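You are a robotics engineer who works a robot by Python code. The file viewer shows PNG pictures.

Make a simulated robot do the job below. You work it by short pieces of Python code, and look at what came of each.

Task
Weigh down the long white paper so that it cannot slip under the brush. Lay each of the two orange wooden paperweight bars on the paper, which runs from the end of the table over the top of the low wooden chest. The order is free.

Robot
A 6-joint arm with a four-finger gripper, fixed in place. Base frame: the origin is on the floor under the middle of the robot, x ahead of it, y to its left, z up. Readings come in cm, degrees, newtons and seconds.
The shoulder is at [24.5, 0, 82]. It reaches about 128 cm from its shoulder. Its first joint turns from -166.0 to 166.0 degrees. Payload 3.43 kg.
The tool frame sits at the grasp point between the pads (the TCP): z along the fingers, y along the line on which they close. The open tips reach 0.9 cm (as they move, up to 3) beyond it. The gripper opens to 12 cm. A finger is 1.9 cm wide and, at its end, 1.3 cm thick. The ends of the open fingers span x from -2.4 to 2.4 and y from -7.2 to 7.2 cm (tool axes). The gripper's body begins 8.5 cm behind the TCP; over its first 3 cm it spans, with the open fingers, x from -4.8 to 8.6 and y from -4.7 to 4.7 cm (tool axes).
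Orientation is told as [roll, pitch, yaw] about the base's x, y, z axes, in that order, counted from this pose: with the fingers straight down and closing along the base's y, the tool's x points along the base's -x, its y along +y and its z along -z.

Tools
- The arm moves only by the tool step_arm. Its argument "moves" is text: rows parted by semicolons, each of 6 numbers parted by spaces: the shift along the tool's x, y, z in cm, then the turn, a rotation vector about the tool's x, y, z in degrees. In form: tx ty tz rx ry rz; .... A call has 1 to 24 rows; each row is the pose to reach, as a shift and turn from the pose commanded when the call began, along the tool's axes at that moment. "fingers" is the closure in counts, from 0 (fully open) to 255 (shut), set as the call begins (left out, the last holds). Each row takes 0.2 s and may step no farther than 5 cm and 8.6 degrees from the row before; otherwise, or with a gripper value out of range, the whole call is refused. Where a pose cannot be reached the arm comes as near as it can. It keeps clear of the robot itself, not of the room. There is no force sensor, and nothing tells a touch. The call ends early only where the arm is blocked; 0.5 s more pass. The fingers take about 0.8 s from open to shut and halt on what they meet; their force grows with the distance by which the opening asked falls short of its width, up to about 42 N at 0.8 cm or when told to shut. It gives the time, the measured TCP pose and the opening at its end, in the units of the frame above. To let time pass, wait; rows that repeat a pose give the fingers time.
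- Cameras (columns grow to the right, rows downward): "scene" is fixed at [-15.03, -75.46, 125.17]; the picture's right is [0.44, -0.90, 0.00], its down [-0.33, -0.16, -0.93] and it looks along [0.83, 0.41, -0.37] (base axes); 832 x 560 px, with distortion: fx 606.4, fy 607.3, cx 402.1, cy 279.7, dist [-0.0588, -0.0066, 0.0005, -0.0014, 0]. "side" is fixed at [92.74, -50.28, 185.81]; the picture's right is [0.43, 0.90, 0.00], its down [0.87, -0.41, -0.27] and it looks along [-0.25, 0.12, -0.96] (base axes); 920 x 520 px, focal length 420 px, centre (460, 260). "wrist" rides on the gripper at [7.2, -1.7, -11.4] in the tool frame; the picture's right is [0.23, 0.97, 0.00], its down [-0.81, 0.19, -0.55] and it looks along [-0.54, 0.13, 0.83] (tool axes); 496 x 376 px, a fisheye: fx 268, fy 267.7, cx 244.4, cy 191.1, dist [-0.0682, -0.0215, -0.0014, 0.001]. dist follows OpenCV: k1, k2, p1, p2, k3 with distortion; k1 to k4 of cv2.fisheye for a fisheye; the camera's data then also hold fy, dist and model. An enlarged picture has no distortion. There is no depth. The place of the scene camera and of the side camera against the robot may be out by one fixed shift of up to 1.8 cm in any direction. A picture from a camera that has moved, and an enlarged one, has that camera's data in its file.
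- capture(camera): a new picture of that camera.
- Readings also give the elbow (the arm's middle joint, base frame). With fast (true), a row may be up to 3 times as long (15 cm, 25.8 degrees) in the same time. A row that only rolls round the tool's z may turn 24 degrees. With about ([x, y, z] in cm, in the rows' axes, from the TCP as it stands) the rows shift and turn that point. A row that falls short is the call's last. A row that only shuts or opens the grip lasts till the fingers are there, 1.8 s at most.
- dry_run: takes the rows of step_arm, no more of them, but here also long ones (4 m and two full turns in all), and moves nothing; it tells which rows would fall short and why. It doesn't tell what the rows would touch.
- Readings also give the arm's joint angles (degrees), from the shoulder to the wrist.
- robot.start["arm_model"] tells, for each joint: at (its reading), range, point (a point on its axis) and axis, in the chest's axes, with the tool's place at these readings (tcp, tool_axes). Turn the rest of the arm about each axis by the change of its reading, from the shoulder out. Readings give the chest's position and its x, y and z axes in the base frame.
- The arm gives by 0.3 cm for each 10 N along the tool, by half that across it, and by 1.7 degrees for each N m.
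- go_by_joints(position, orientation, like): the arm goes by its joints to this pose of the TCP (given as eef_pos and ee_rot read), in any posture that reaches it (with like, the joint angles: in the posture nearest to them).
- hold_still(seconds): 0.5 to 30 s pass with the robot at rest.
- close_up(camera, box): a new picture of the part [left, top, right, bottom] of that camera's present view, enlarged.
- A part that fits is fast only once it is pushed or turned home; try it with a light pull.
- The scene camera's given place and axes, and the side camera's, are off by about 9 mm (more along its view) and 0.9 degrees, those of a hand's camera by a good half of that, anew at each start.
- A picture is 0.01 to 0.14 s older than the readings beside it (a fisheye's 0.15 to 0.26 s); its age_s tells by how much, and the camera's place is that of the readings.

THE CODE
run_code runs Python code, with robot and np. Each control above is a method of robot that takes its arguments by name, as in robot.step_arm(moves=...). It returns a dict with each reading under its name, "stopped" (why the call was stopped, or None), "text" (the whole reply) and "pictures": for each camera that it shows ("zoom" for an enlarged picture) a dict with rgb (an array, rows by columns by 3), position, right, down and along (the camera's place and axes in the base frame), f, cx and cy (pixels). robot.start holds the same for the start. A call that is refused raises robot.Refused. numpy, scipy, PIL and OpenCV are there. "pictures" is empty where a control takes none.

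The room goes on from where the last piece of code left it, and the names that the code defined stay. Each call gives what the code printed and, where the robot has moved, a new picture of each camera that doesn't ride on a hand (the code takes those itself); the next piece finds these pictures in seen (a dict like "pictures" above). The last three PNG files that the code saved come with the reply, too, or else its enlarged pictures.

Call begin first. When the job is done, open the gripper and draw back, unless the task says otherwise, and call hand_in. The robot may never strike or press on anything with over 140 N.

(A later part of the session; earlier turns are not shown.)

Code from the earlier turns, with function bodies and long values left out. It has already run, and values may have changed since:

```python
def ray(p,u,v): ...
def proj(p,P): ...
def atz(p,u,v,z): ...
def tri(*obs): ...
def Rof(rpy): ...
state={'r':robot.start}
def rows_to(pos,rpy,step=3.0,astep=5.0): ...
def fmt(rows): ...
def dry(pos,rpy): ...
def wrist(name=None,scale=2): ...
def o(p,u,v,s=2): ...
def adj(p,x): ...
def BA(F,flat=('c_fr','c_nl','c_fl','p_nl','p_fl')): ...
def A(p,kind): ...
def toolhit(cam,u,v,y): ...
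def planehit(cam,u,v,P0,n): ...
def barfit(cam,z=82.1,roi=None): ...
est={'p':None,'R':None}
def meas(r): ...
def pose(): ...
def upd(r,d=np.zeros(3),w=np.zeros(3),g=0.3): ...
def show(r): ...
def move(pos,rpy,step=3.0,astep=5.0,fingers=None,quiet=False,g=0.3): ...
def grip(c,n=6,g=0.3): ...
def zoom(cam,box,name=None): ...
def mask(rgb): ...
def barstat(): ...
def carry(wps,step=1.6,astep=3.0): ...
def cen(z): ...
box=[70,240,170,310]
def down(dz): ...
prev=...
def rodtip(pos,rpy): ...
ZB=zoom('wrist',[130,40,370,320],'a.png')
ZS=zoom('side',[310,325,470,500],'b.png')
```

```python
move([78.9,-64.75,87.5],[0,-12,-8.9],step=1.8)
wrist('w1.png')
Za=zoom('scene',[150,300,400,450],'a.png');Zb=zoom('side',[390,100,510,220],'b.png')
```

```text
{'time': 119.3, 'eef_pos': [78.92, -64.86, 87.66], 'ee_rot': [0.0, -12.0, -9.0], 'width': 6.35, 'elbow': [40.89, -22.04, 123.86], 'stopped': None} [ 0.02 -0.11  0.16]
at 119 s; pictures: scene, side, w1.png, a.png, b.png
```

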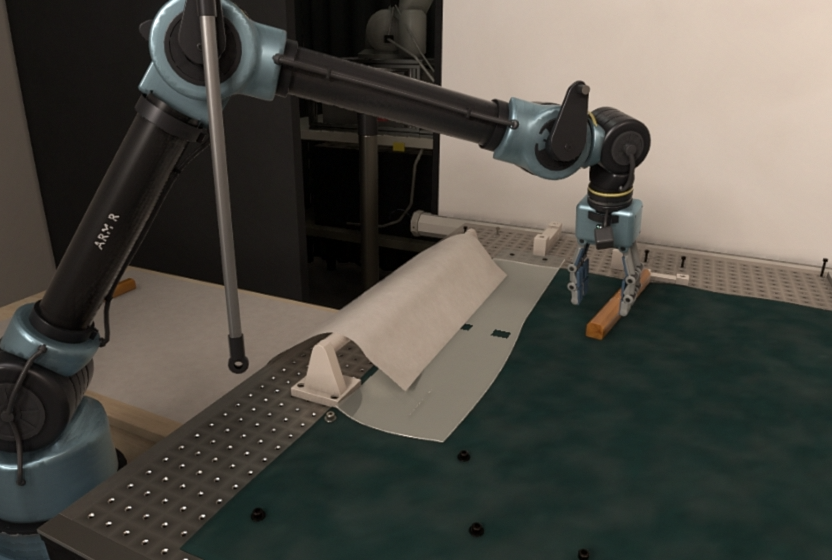

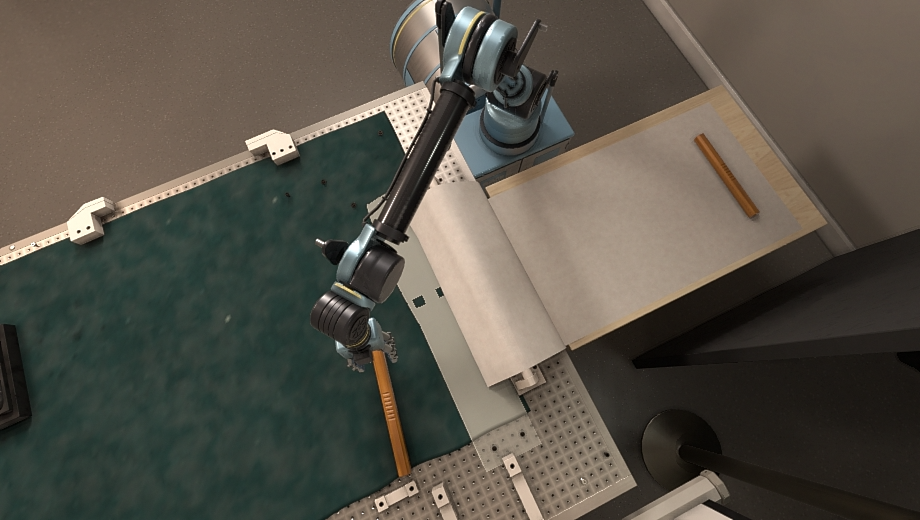

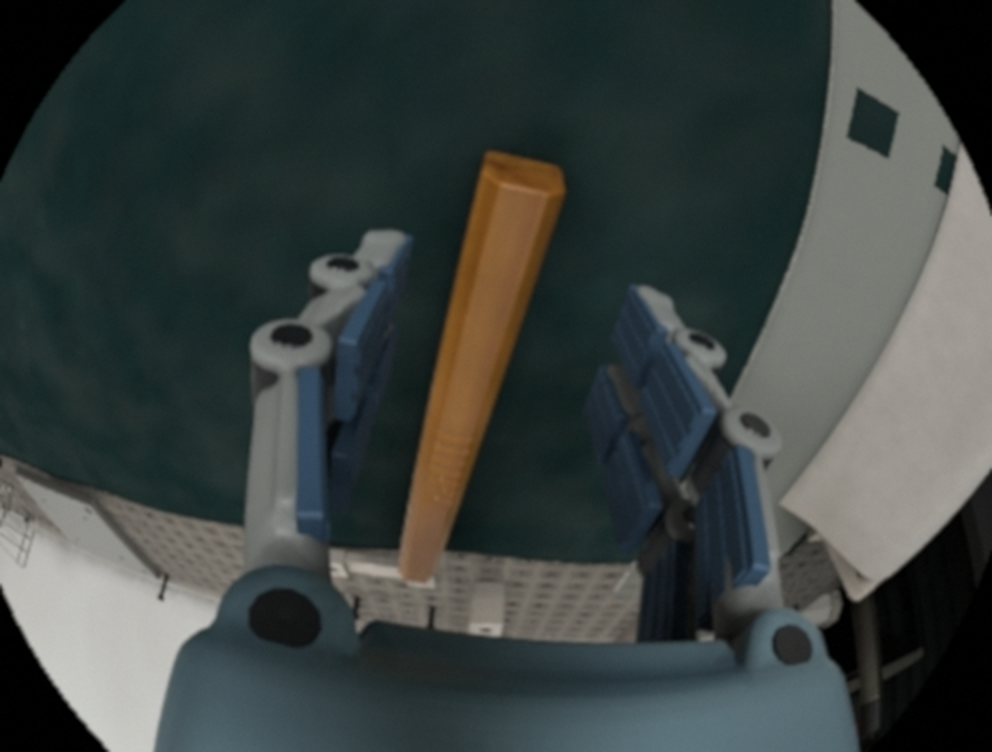

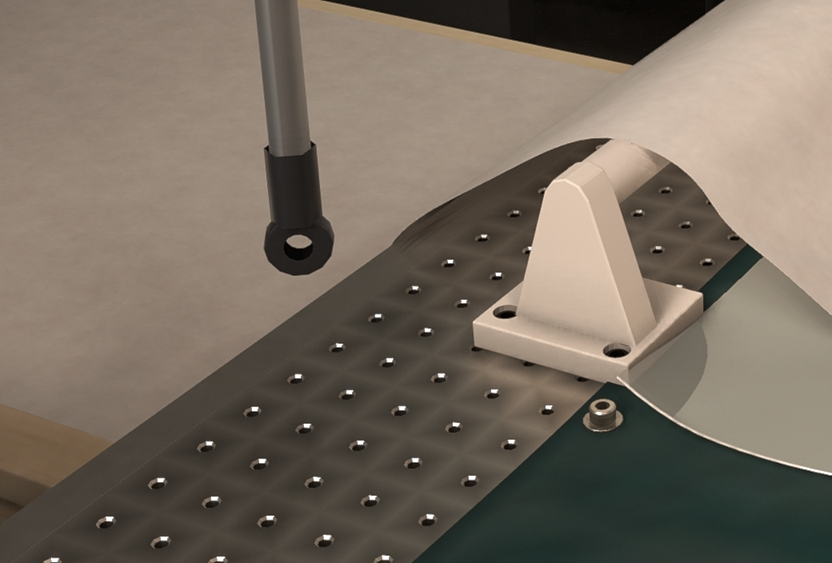

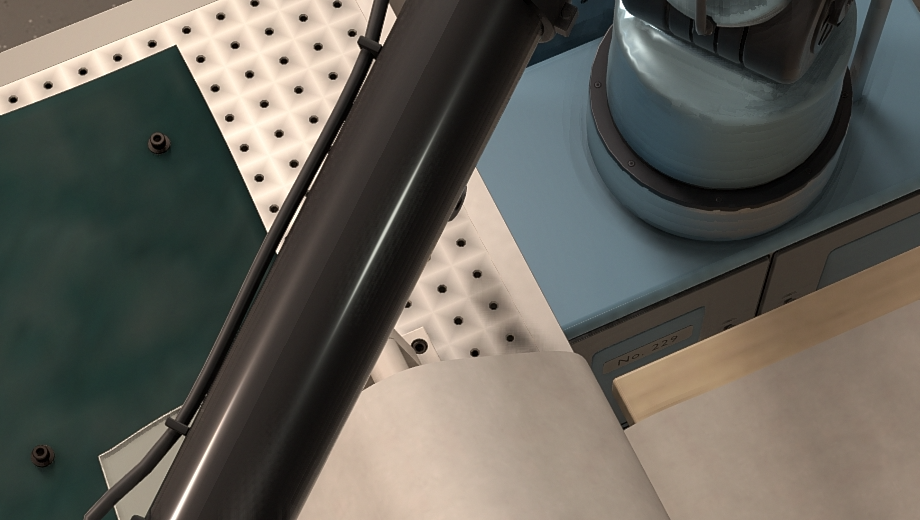

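```python
move([78.9,-64.7,83.65],[0,-12,-8.9],step=1.0)
grip(175,4);grip(255,6)
zoom('scene',[550,270,680,360],'a.png')
e=np.array([np.cos(np.radians(-8.9)),np.sin(np.radians(-8.9)),0])
p0=pose()[0]
move(p0-3*e+[0,0,0.1],[0,-12,-8.9],step=0.6)
zoom('scene',[550,270,680,360],'b.png');wrist('w1.png')
```

```text
{'time': 121.0, 'eef_pos': [78.87, -64.76, 83.53], 'ee_rot': [0.0, -12.1, -9.0], 'width': 6.35, 'elbow': [41.45, -22.6, 123.12], 'stopped': None} [-0.03 -0.06 -0.12]
{'time': 122.4, 'eef_pos': [78.77, -64.68, 83.6], 'ee_rot': [0.0, -12.0, -9.0], 'width': 3.72, 'elbow': [41.45, -22.6, 123.12], 'stopped': None} [-0.12  0.04 -0.01]
{'time': 124.0, 'eef_pos': [78.96, -64.57, 83.69], 'ee_rot': [0.1, -12.0, -9.0], 'width': 2.68, 'elbow': [41.45, -22.6, 123.12], 'stopped': None} [0.11 0.14 0.08]
{'time': 126.0, 'eef_pos': [75.99, -64.14, 83.81], 'ee_rot': [0.0, -11.8, -9.1], 'width': 2.68, 'elbow': [40.06, -21.59, 124.15], 'stopped': None} [0.07 0.06 0.08]
at 126 s; pictures: scene, side, a.png, b.png, w1.png
```

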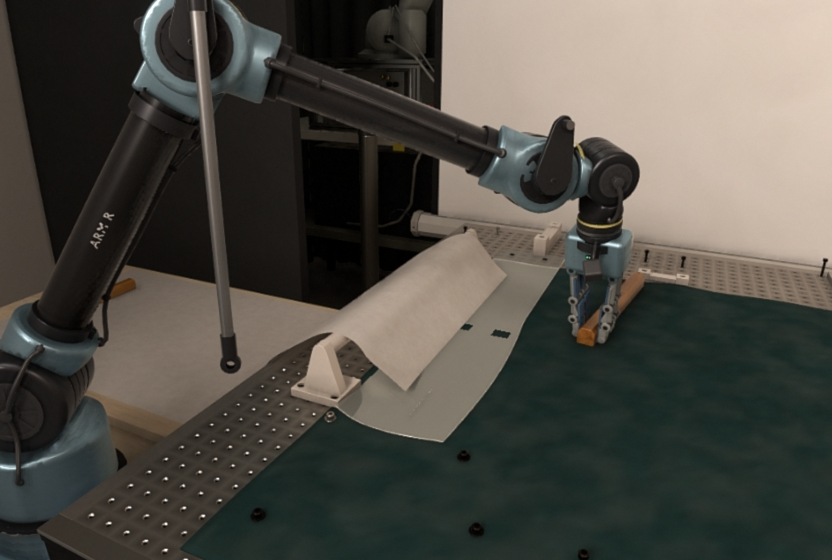

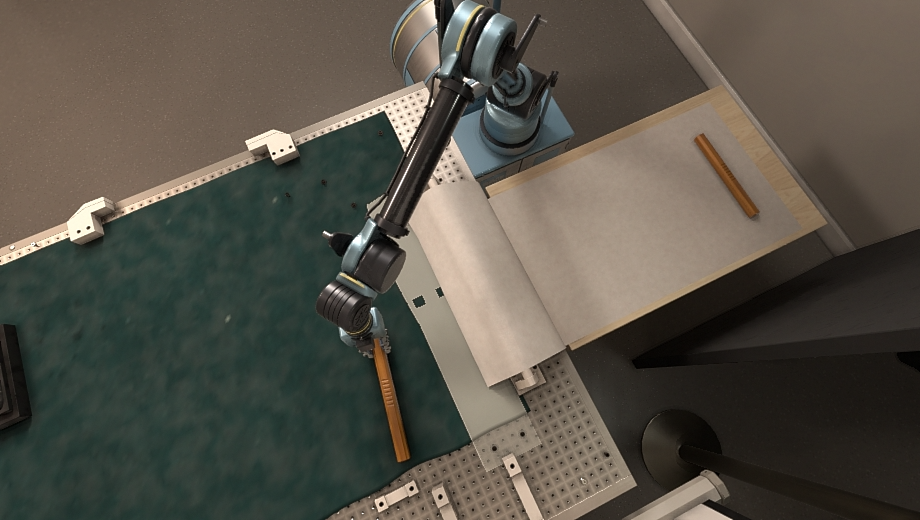

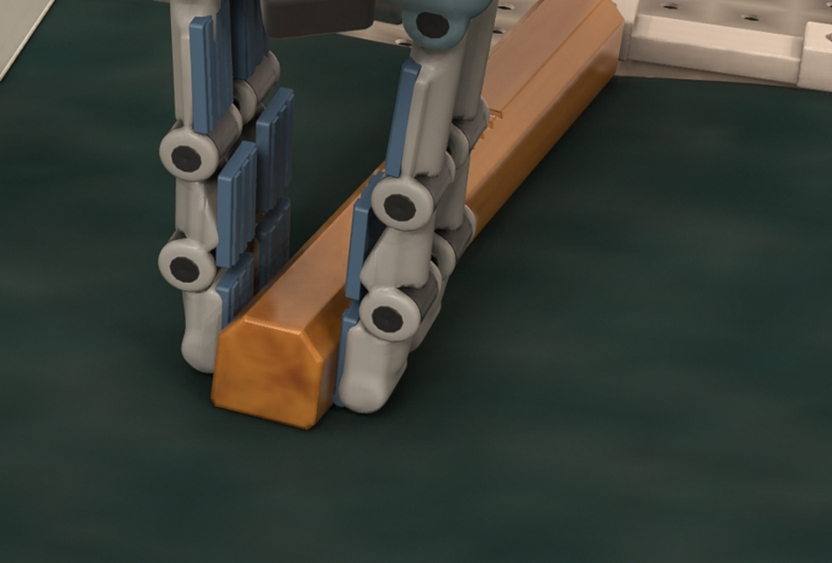

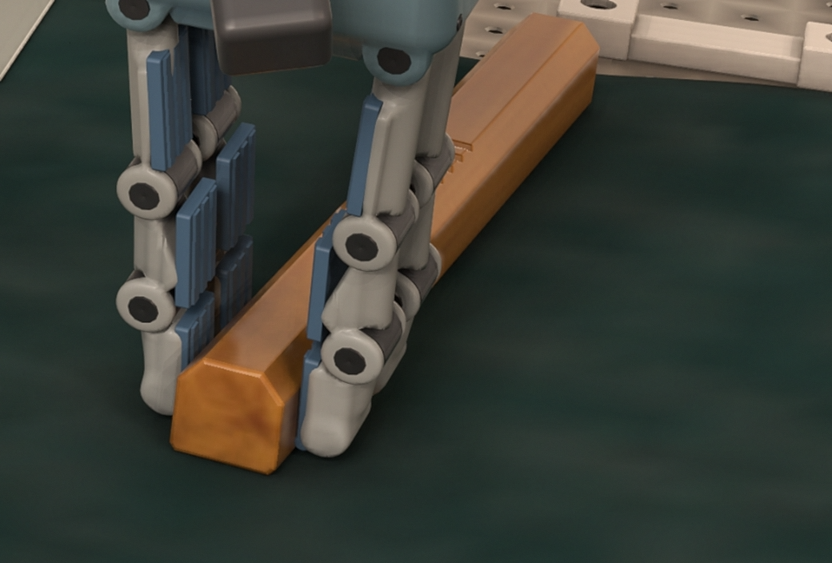

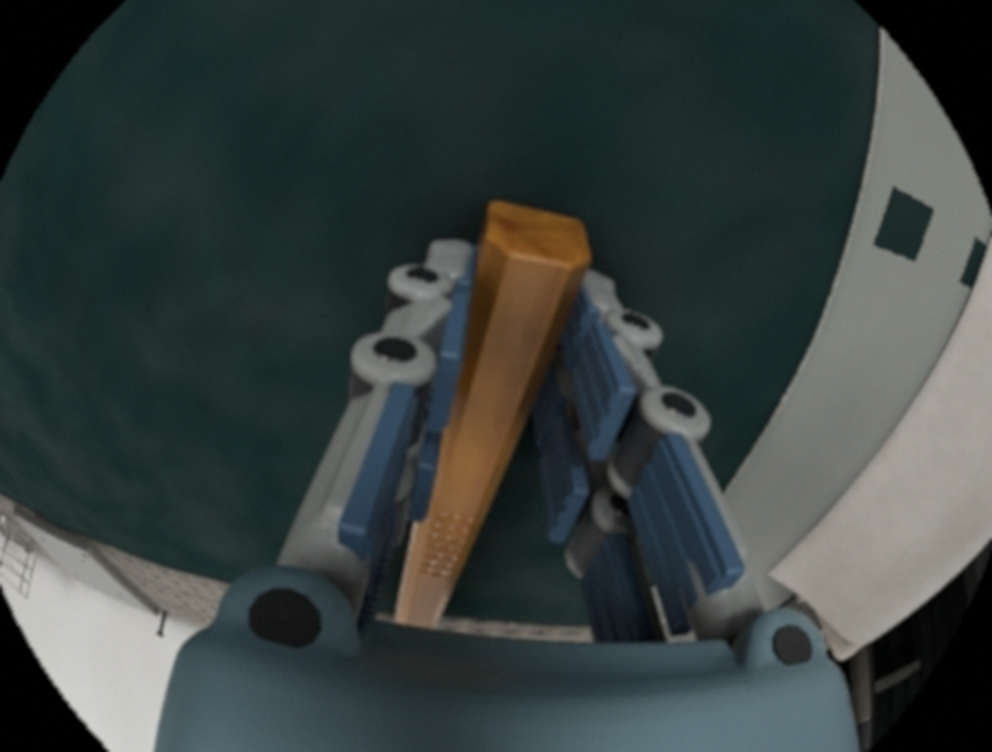

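```python
for s in (13,24):
    r=move(p0-s*e+[0,0,0.15],[0,-12,-8.9],step=1.0)
    if r['width']<2.3 or r['stopped']:break
down(0.1)
grip(175,5);grip(120,4)
p1=pose()[0]
move(p1+[0,0,6],[0,-12,-8.9],step=1.5)
move([63.5,-62.4,99],[0,0,-8.9],step=2.5)
ZB=zoom('wrist',[140,0,360,250],'a.png');print(barfit(ZB))
```

```text
{'time': 129.3, 'eef_pos': [66.06, -62.67, 83.75], 'ee_rot': [0.0, -11.8, -9.0], 'width': 2.68, 'elbow': [35.16, -18.41, 127.41], 'stopped': None} [ 0.02 -0.02 -0.03]
{'time': 132.6, 'eef_pos': [55.14, -61.03, 83.79], 'ee_rot': [0.0, -11.8, -9.1], 'width': 2.68, 'elbow': [30.53, -14.74, 129.28], 'stopped': None} [-0.04 -0.08  0.01]
{'time': 133.1, 'eef_pos': [55.16, -61.02, 83.79], 'ee_rot': [0.0, -11.8, -9.0], 'width': 2.68, 'elbow': [30.53, -14.74, 129.28], 'stopped': None} [-0.   -0.04  0.1 ]
{'time': 134.5, 'eef_pos': [55.02, -61.08, 83.75], 'ee_rot': [-0.3, -12.4, -8.5], 'width': 3.73, 'elbow': [30.38, -14.88, 128.99], 'stopped': None} [-0.14 -0.1   0.06]
{'time': 135.9, 'eef_pos': [55.07, -61.06, 83.77], 'ee_rot': [-0.3, -12.3, -8.5], 'width': 6.38, 'elbow': [30.35, -14.68, 129.07], 'stopped': None} [-0.05 -0.05  0.07]
{'time': 137.8, 'eef_pos': [55.1, -60.85, 89.68], 'ee_rot': [0.1, -12.0, -8.9], 'width': 6.38, 'elbow': [29.71, -12.46, 129.81], 'stopped': None} [-0.01  0.17 -0.04]
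{'time': 140.1, 'eef_pos': [63.45, -62.34, 99.04], 'ee_rot': [0.2, -0.3, -9.0], 'width': 6.38, 'elbow': [34.16, -16.02, 128.08], 'stopped': None} [-0.05  0.06  0.04]
((67.10420989990234, -62.246070861816406), (2.866109609603882, 31.03152084350586), 81.09325408935547)
at 140 s; pictures: scene, side, a.png
```

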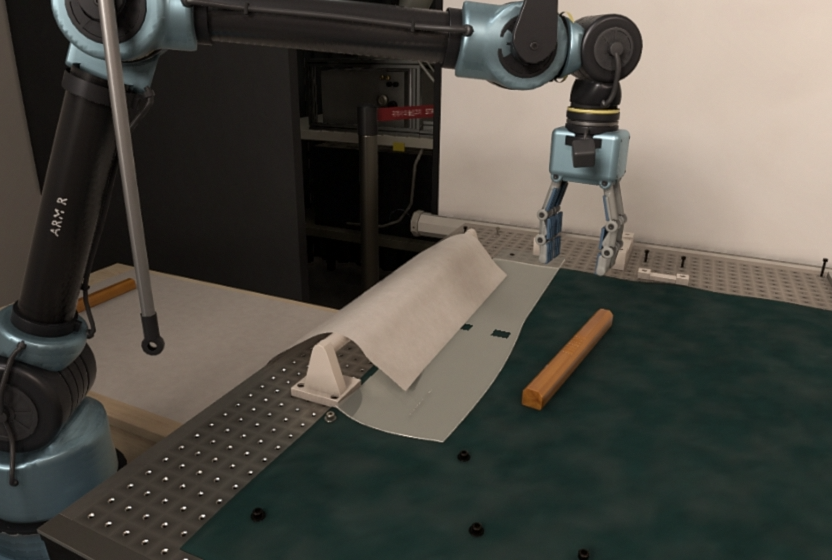

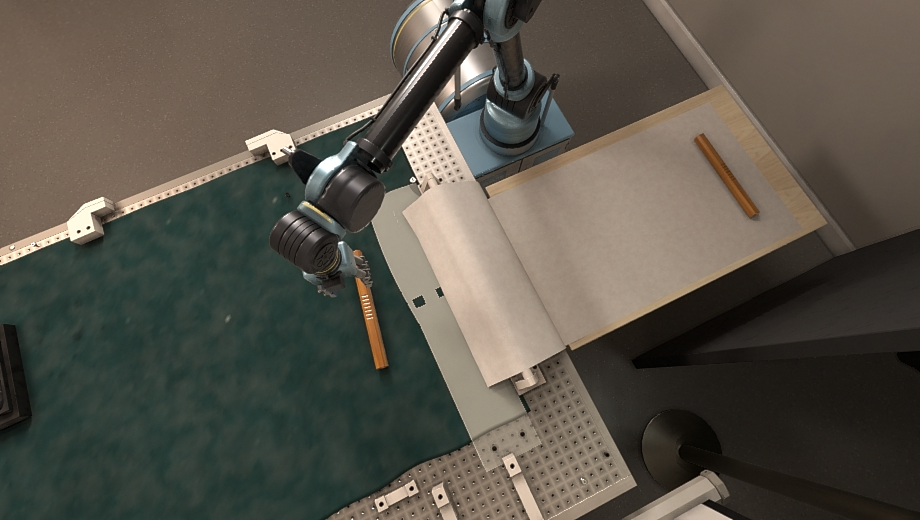

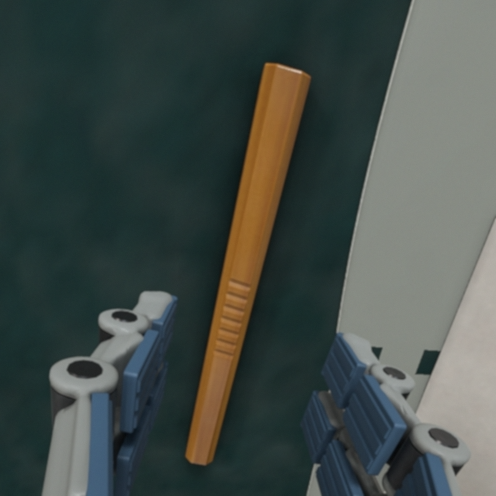

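```python
print(rodtip([67.1,-62.75,83.1],[0,0,-8.9]))
move([67.1,-62.75,87],[0,0,-8.9],step=2.0)
wrist('w1.png')
move([67.1,-62.75,83.15],[0,0,-8.9],step=1.0)
grip(175,4);grip(255,7);GB=pose();print(GB[0]);print(barstat())
zoom('scene',[505,295,645,415],'a.png')
move(GB[0]+[0,0,1.2],[0,0,-8.9],step=0.4);print(barstat())
r=robot.hold_still(seconds=4);upd(r);show(r);print(barstat())
zoom('scene',[505,295,645,415],'b.png');wrist('w1.png')
```

```text
(array([ 37.9, -19.8, 125.6]), array([ 33.5, -24.8,  86.8]))
{'time': 142.5, 'eef_pos': [67.05, -62.75, 87.01], 'ee_rot': [-0.2, 0.1, -9.0], 'width': 6.38, 'elbow': [37.52, -19.33, 126.09], 'stopped': None} [-0.05  0.    0.01]
{'time': 144.2, 'eef_pos': [67.18, -62.84, 83.16], 'ee_rot': [-0.2, 0.1, -9.0], 'width': 6.38, 'elbow': [37.87, -20.54, 125.55], 'stopped': None} [ 0.08 -0.09  0.01]
{'time': 145.3, 'eef_pos': [67.18, -62.88, 83.21], 'ee_rot': [-0.2, 0.0, -9.0], 'width': 3.77, 'elbow': [38.08, -20.59, 125.32], 'stopped': None} [ 0.06 -0.1   0.06]
{'time': 147.1, 'eef_pos': [67.06, -62.76, 83.24], 'ee_rot': [-0.1, 0.0, -9.0], 'width': 2.65, 'elbow': [38.02, -20.28, 125.28], 'stopped': None} [-0.08  0.05  0.07]
[ 67.11656 -62.79353  83.19107]
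([(268, 328), (254, 315), (243, 300)], 313)
{'time': 148.8, 'eef_pos': [67.1, -62.84, 84.25], 'ee_rot': [-0.2, 0.1, -9.0], 'width': 2.65, 'elbow': [37.43, -19.83, 125.87], 'stopped': None} [-0.02 -0.05 -0.14]
([(268, 326), (255, 313), (243, 298)], 310)
{'time': 152.8, 'eef_pos': [67.1, -62.84, 84.25], 'ee_rot': [-0.2, 0.1, -9.0], 'width': 2.65, 'elbow': [37.43, -19.83, 125.87], 'stopped': None} [-0.01 -0.03 -0.1 ]
([(268, 326), (255, 313), (242, 298)], 309)
at 153 s; pictures: scene, side, a.png, b.png, w1.png
```

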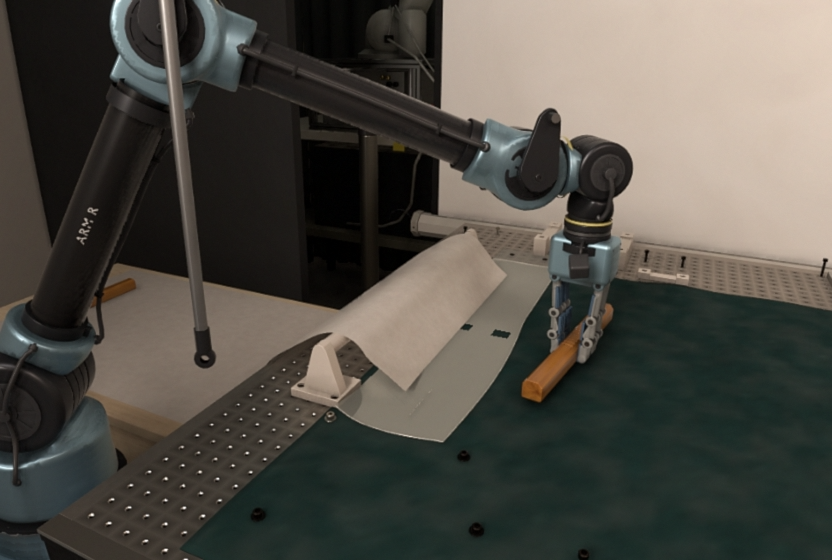

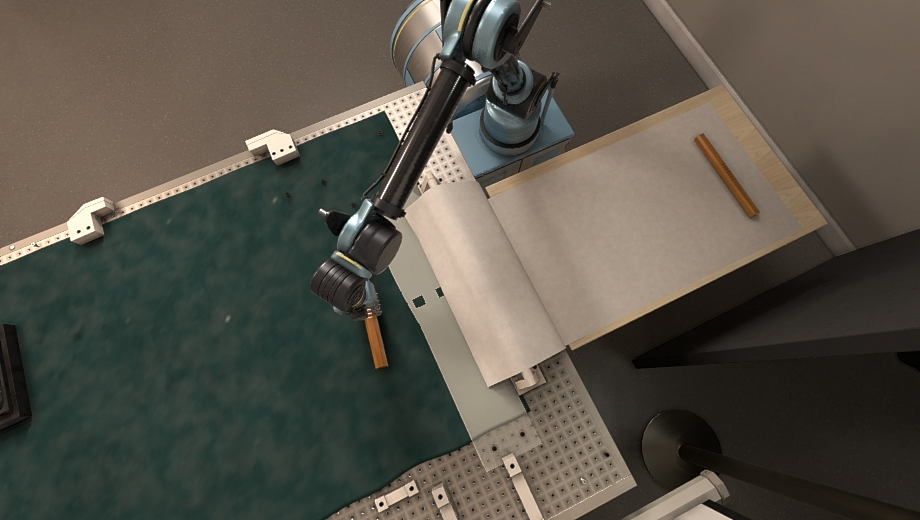

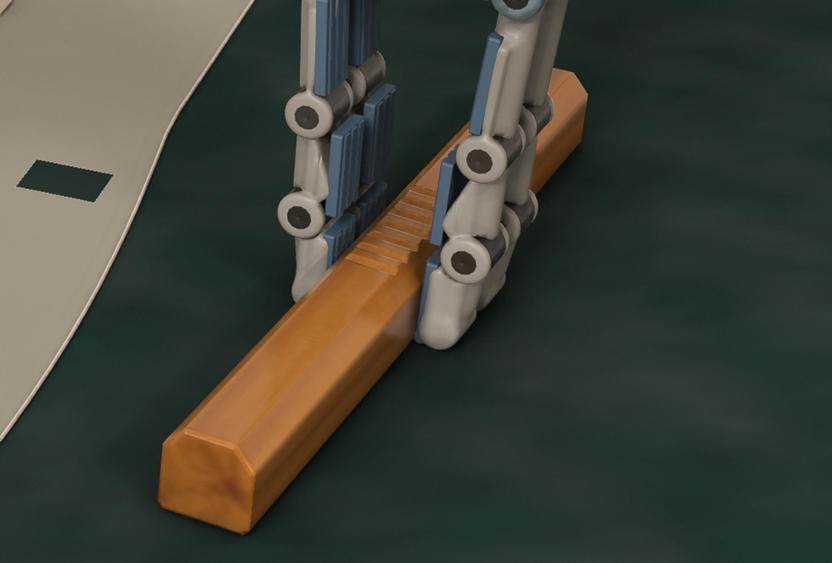

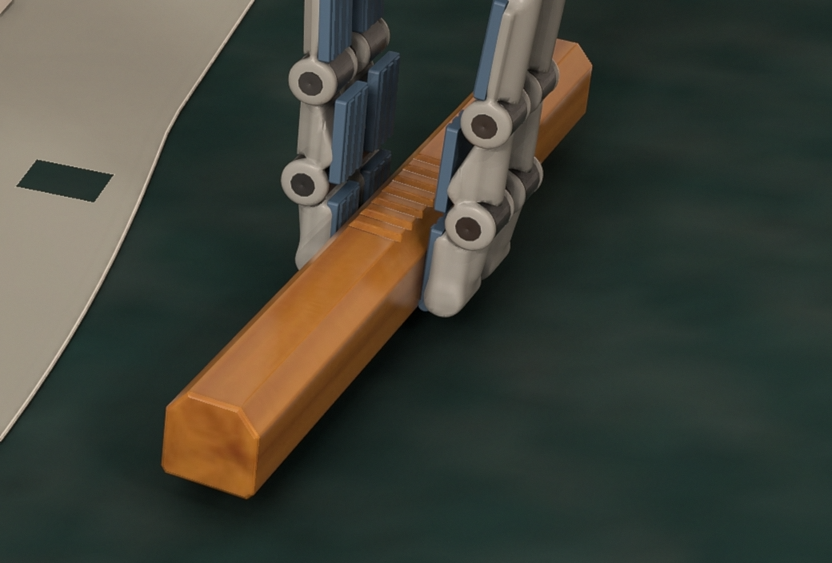

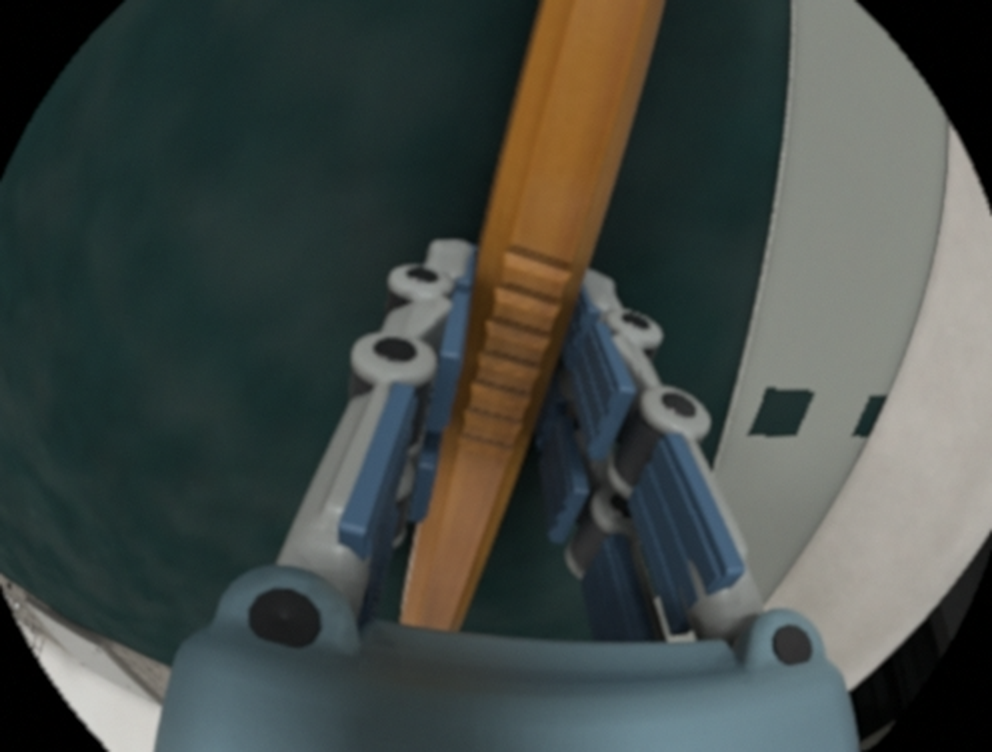

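```python
carry([([67.1,-62.75,88],-8.9),([67.1,-62.75,96],-8.9)],step=0.8)
if state['r']['width']>2.3:
    carry([([71,-33,96],-3),([71.5,-5,94],0),([71.5,8,80],0),([71.5,8,70],0)],step=1.6)
wrist('w1.png');zoom('scene',[90,270,330,420],'a.png')
```

```text
{'time': 154.8, 'eef_pos': [67.13, -62.71, 88.02], 'ee_rot': [0.3, -0.1, -8.5], 'width': 2.65, 'elbow': [37.16, -19.35, 126.43], 'stopped': None} [0.03 0.04 0.02]
([(268, 326), (255, 313), (243, 298)], 300)
{'time': 157.9, 'eef_pos': [67.3, -62.83, 96.03], 'ee_rot': [0.2, 0.0, -9.0], 'width': 2.65, 'elbow': [36.14, -17.57, 127.12], 'stopped': None} [ 0.2  -0.08  0.03]
([(268, 323), (255, 312), (243, 297)], 300)
{'time': 163.1, 'eef_pos': [70.86, -33.05, 95.97], 'ee_rot': [0.0, -0.1, -2.8], 'width': 2.65, 'elbow': [26.84, -1.66, 131.51], 'stopped': None} [-0.14 -0.05 -0.03]
([(270, 326), (256, 313), (244, 297)], 313)
{'time': 167.6, 'eef_pos': [71.44, -4.93, 94.12], 'ee_rot': [0.0, 0.0, 0.2], 'width': 2.65, 'elbow': [17.91, 0.49, 131.5], 'stopped': None} [-0.06  0.07  0.12]
([(270, 326), (257, 313), (245, 298)], 314)
{'time': 171.1, 'eef_pos': [71.46, 8.04, 79.83], 'ee_rot': [0.0, 0.0, 0.2], 'width': 2.65, 'elbow': [25.39, 0.18, 131.8], 'stopped': None} [-0.04  0.04 -0.17]
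([(270, 321), (257, 307), (245, 292)], 313)
{'time': 173.4, 'eef_pos': [71.46, 8.03, 69.9], 'ee_rot': [0.1, 0.0, 0.2], 'width': 2.65, 'elbow': [34.51, 2.27, 130.62], 'stopped': None} [-0.04  0.03 -0.1 ]
([(270, 321), (257, 307), (245, 292)], 313)
at 173 s; pictures: scene, side, w1.png, a.png
```

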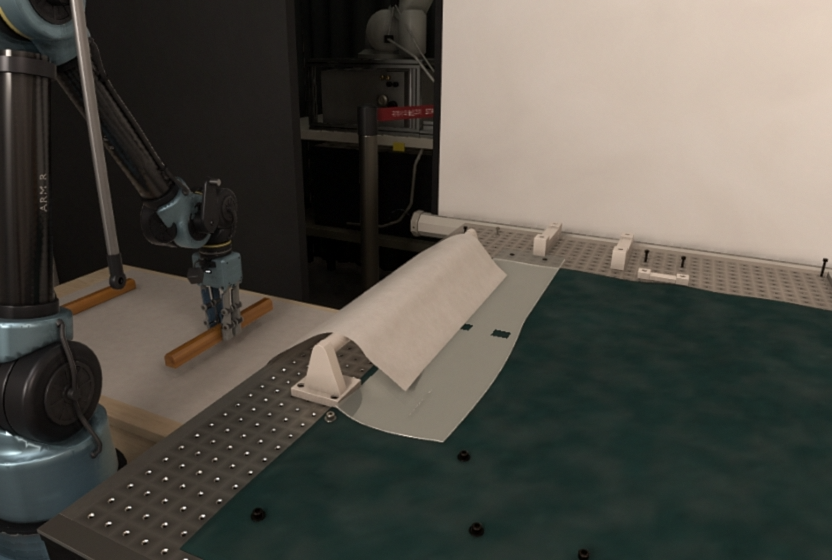

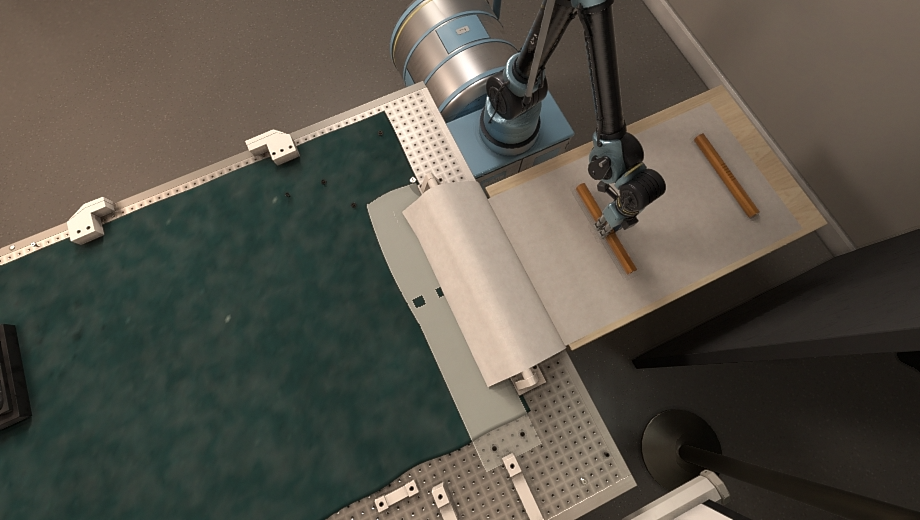

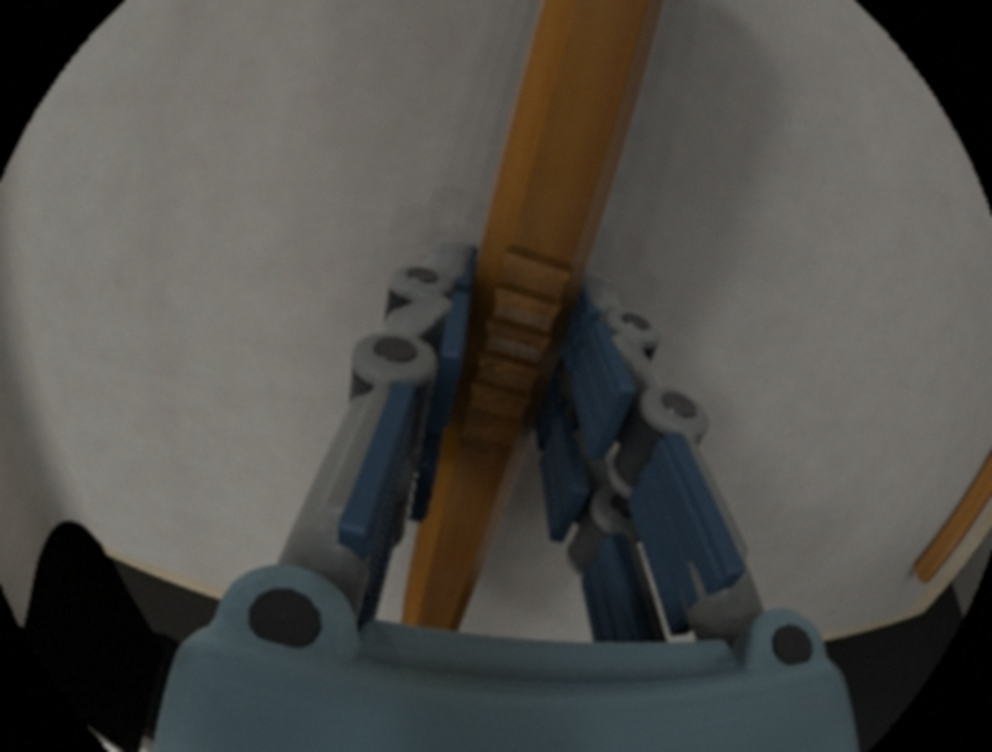

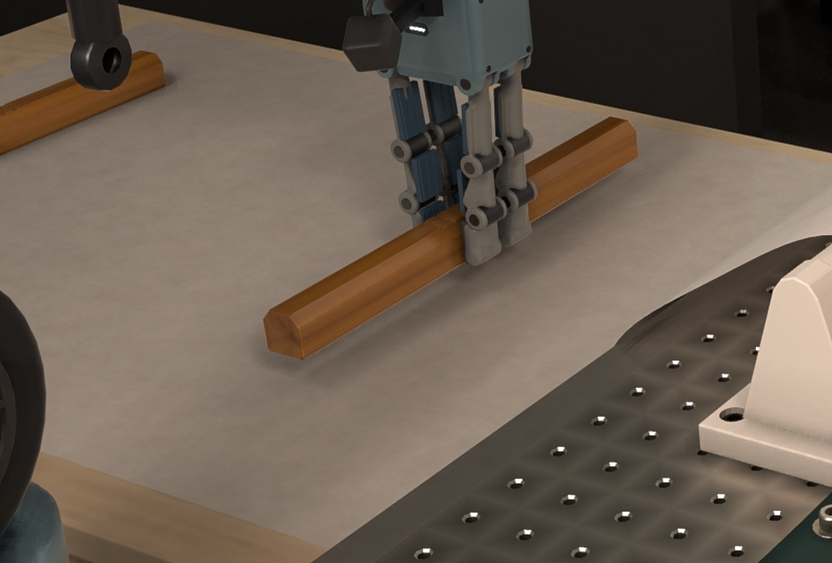

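```python
move([71.5,8,67.7],[0,0,0],step=0.6)
box=[150,320,250,395]
prev=cen(zoom('scene',box))[1][1]
for i in range(6):
    r=down(0.2);Z=zoom('scene',box,'a.png');c=cen(Z);print(est['p'].round(2),c,round(c[1][1]-prev,1))
    if c[1][1]-prev<2 or r['stopped']:break
    prev=c[1][1]
zoom('scene',[150,290,290,390],'b.png')
```

```text
{'time': 175.2, 'eef_pos': [71.45, 7.99, 67.52], 'ee_rot': [0.0, 0.0, 0.2], 'width': 2.65, 'elbow': [36.92, 2.26, 130.11], 'stopped': None} [-0.05 -0.01 -0.18]
{'time': 175.9, 'eef_pos': [71.45, 7.81, 67.48], 'ee_rot': [0.1, 0.0, 0.2], 'width': 2.65, 'elbow': [37.31, 2.04, 130.31], 'stopped': None} [-0.03 -0.19  0.03]
[71.48  8.   67.45] ([164, 97, 438, 352, 58578], [385.4, 284.7]) 1.5
at 176 s; pictures: scene, side, a.png, b.png
```

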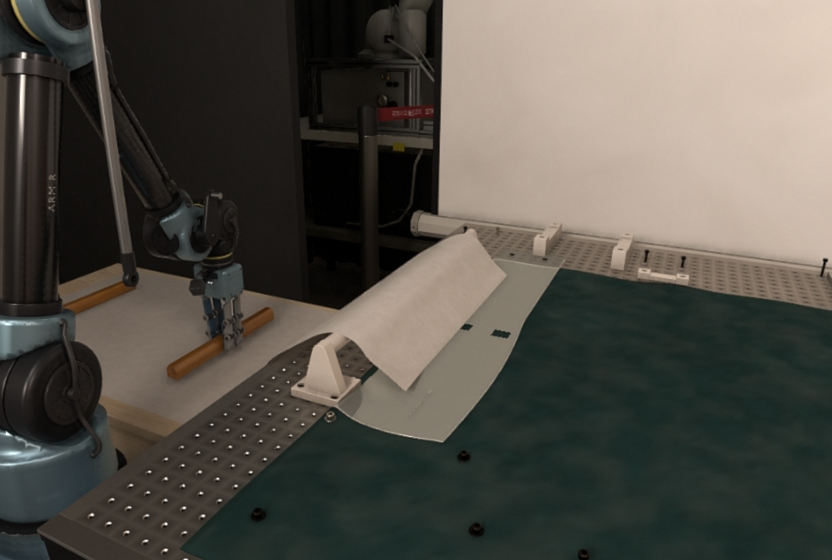

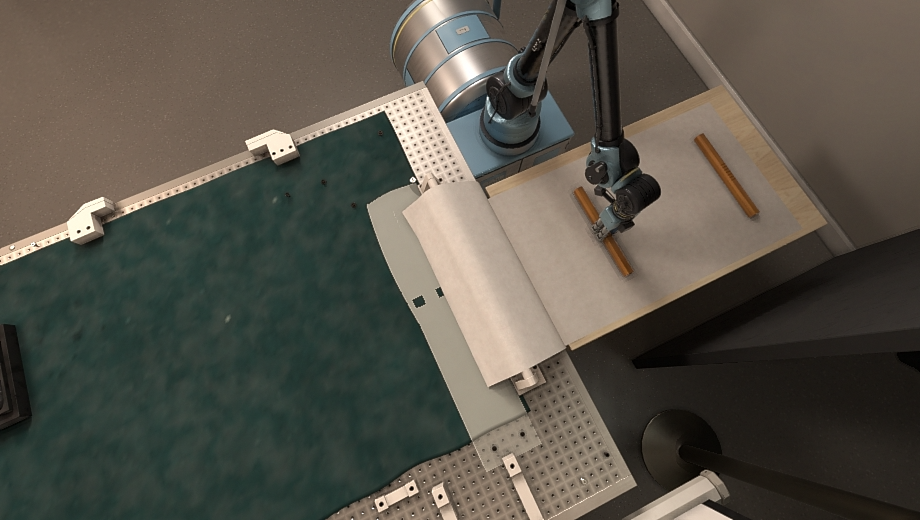

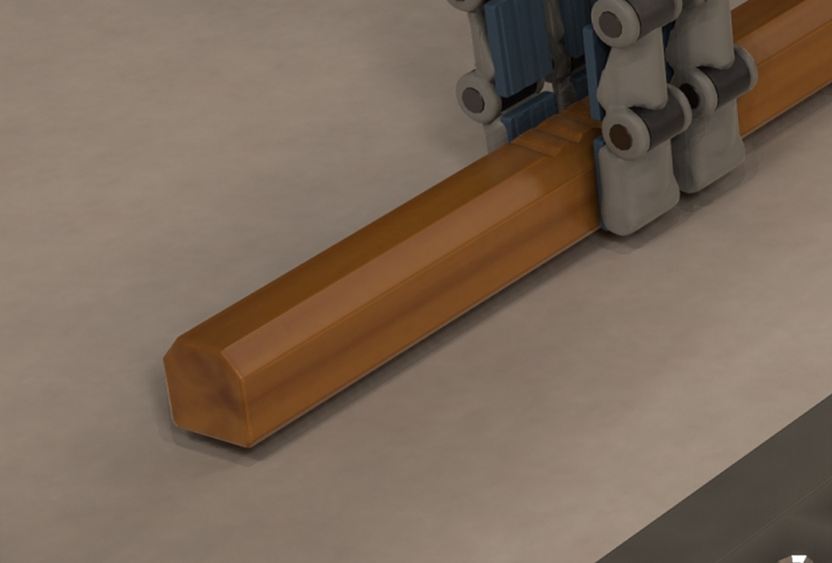

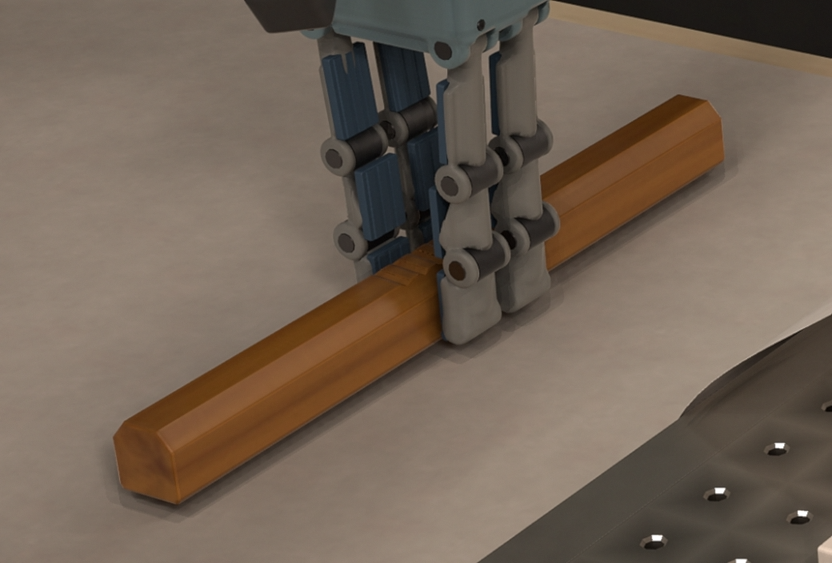

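```python
prev=c[1][1]
for i in range(3):
    r=down(0.2);Z=zoom('scene',box,'a.png');c=cen(Z);print(est['p'].round(2),c,round(c[1][1]-prev,1));prev=c[1][1]
    if r['stopped']:break
zoom('scene',[150,290,290,390],'b.png')
```

```text
{'time': 176.6, 'eef_pos': [71.51, 7.99, 67.28], 'ee_rot': [0.1, 0.0, 0.2], 'width': 2.65, 'elbow': [37.43, 2.15, 130.4], 'stopped': None} [ 0.03 -0.01  0.03]
[71.48  8.   67.25] ([164, 103, 438, 351, 58597], [385.5, 290.6]) 5.9
{'time': 177.5, 'eef_pos': [71.44, 7.94, 67.07], 'ee_rot': [0.1, 0.0, 0.2], 'width': 2.65, 'elbow': [37.6, 2.19, 130.37], 'stopped': None} [-0.05 -0.06  0.02]
[71.48  8.   67.05] ([165, 110, 437, 351, 58625], [386.2, 298.5]) 7.9
{'time': 178.1, 'eef_pos': [71.39, 7.96, 67.04], 'ee_rot': [0.1, 0.0, 0.2], 'width': 2.65, 'elbow': [37.6, 2.19, 130.37], 'stopped': None} [-0.09 -0.04  0.19]
[71.48  8.   66.85] ([164, 114, 437, 351, 58696], [384.5, 302.0]) 3.5
at 178 s; pictures: scene, side, a.png, b.png
```

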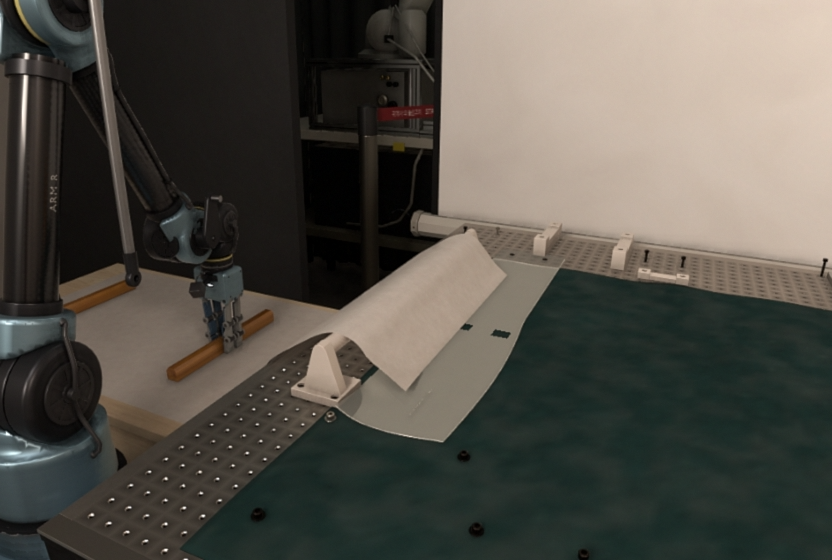

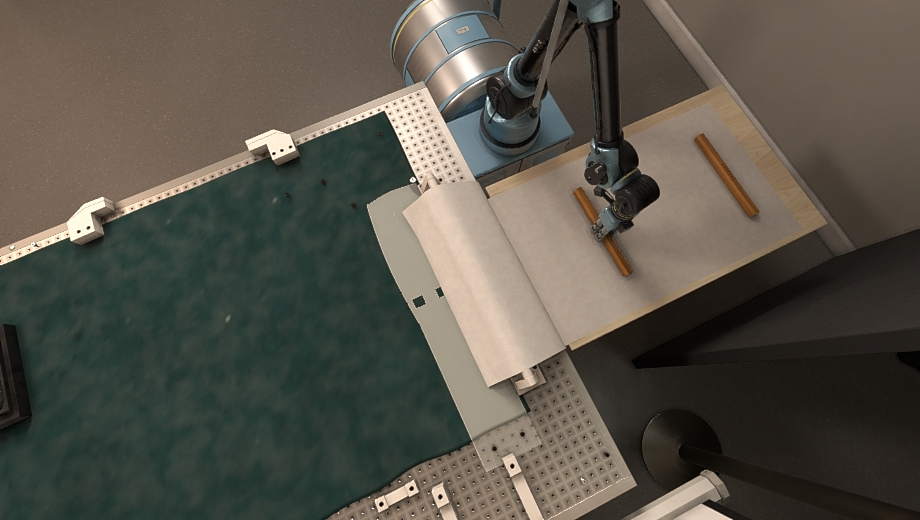

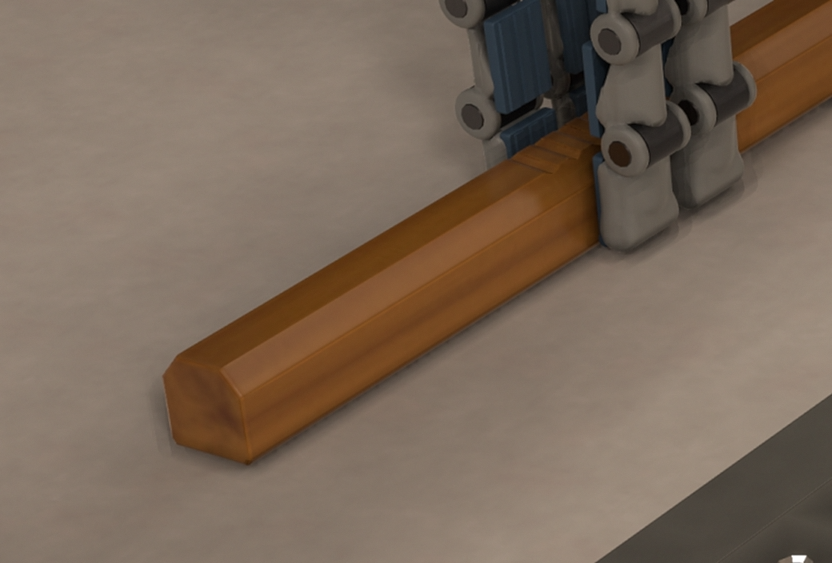

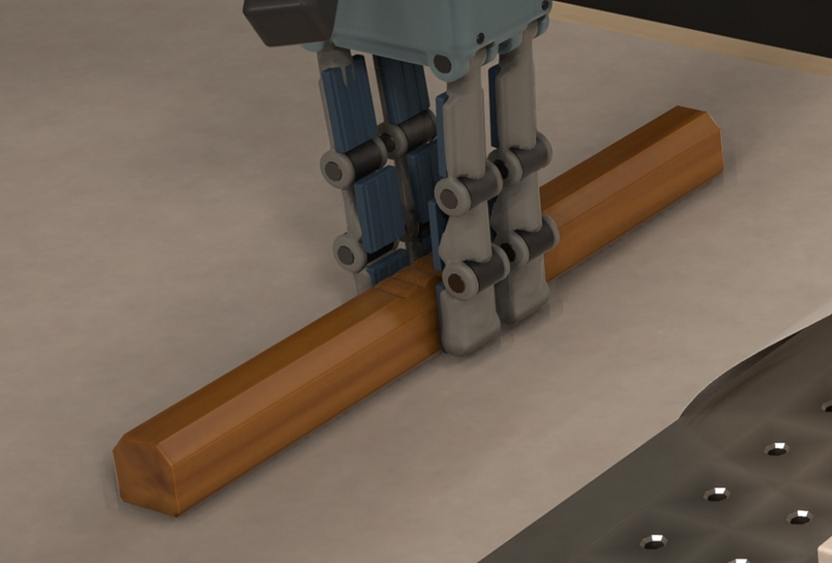

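```python
down(-0.15)
grip(175,5);grip(120,4)
move([71.5,8,73],[0,0,0],step=1.2)
move([66,8,98],[0,0,0],step=3)
grip(0,6)
move([50,-3,110],[0,0,0],step=3)
r=robot.hold_still(seconds=3);upd(r);show(r)
ZF=zoom('side',[470,70,850,360],'a.png');zoom('scene',[20,240,340,440],'b.png');wrist('w1.png')
```

```text
{'time': 178.6, 'eef_pos': [71.44, 7.96, 67.05], 'ee_rot': [0.1, 0.1, 0.2], 'width': 2.65, 'elbow': [37.95, 2.59, 130.01], 'stopped': None} [-0.05 -0.04  0.05]
{'time': 180.1, 'eef_pos': [71.44, 7.98, 67.06], 'ee_rot': [0.0, 0.1, -0.3], 'width': 3.76, 'elbow': [37.41, 2.35, 130.23], 'stopped': None} [-0.05 -0.02  0.06]
{'time': 181.3, 'eef_pos': [71.41, 7.93, 67.03], 'ee_rot': [0.0, 0.1, -0.3], 'width': 6.36, 'elbow': [37.71, 2.26, 129.8], 'stopped': None} [-0.06 -0.06  0.01]
{'time': 183.3, 'eef_pos': [71.58, 8.13, 73.03], 'ee_rot': [0.0, 0.2, -0.3], 'width': 6.36, 'elbow': [31.6, 1.2, 131.42], 'stopped': None} [0.08 0.13 0.03]
{'time': 186.1, 'eef_pos': [66.02, 8.03, 98.05], 'ee_rot': [0.1, -0.2, 0.1], 'width': 6.36, 'elbow': [11.78, -2.46, 130.27], 'stopped': None} [0.02 0.03 0.05]
{'time': 187.9, 'eef_pos': [66.08, 7.87, 98.05], 'ee_rot': [0.2, -0.1, 0.1], 'width': 11.94, 'elbow': [11.56, -2.4, 130.1], 'stopped': None} [ 0.07 -0.14  0.03]
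{'time': 190.5, 'eef_pos': [49.9, -2.92, 110.01], 'ee_rot': [-0.2, -0.1, 0.2], 'width': 11.98, 'elbow': [-4.05, 3.69, 122.43], 'stopped': None} [-0.1   0.08  0.01]
{'time': 193.5, 'eef_pos': [49.93, -2.9, 109.99], 'ee_rot': [-0.3, 0.0, 0.2], 'width': 11.97, 'elbow': [-3.94, 3.32, 122.6], 'stopped': None} [-0.04  0.08 -0.01]
at 194 s; pictures: scene, side, a.png, b.png, w1.png
```

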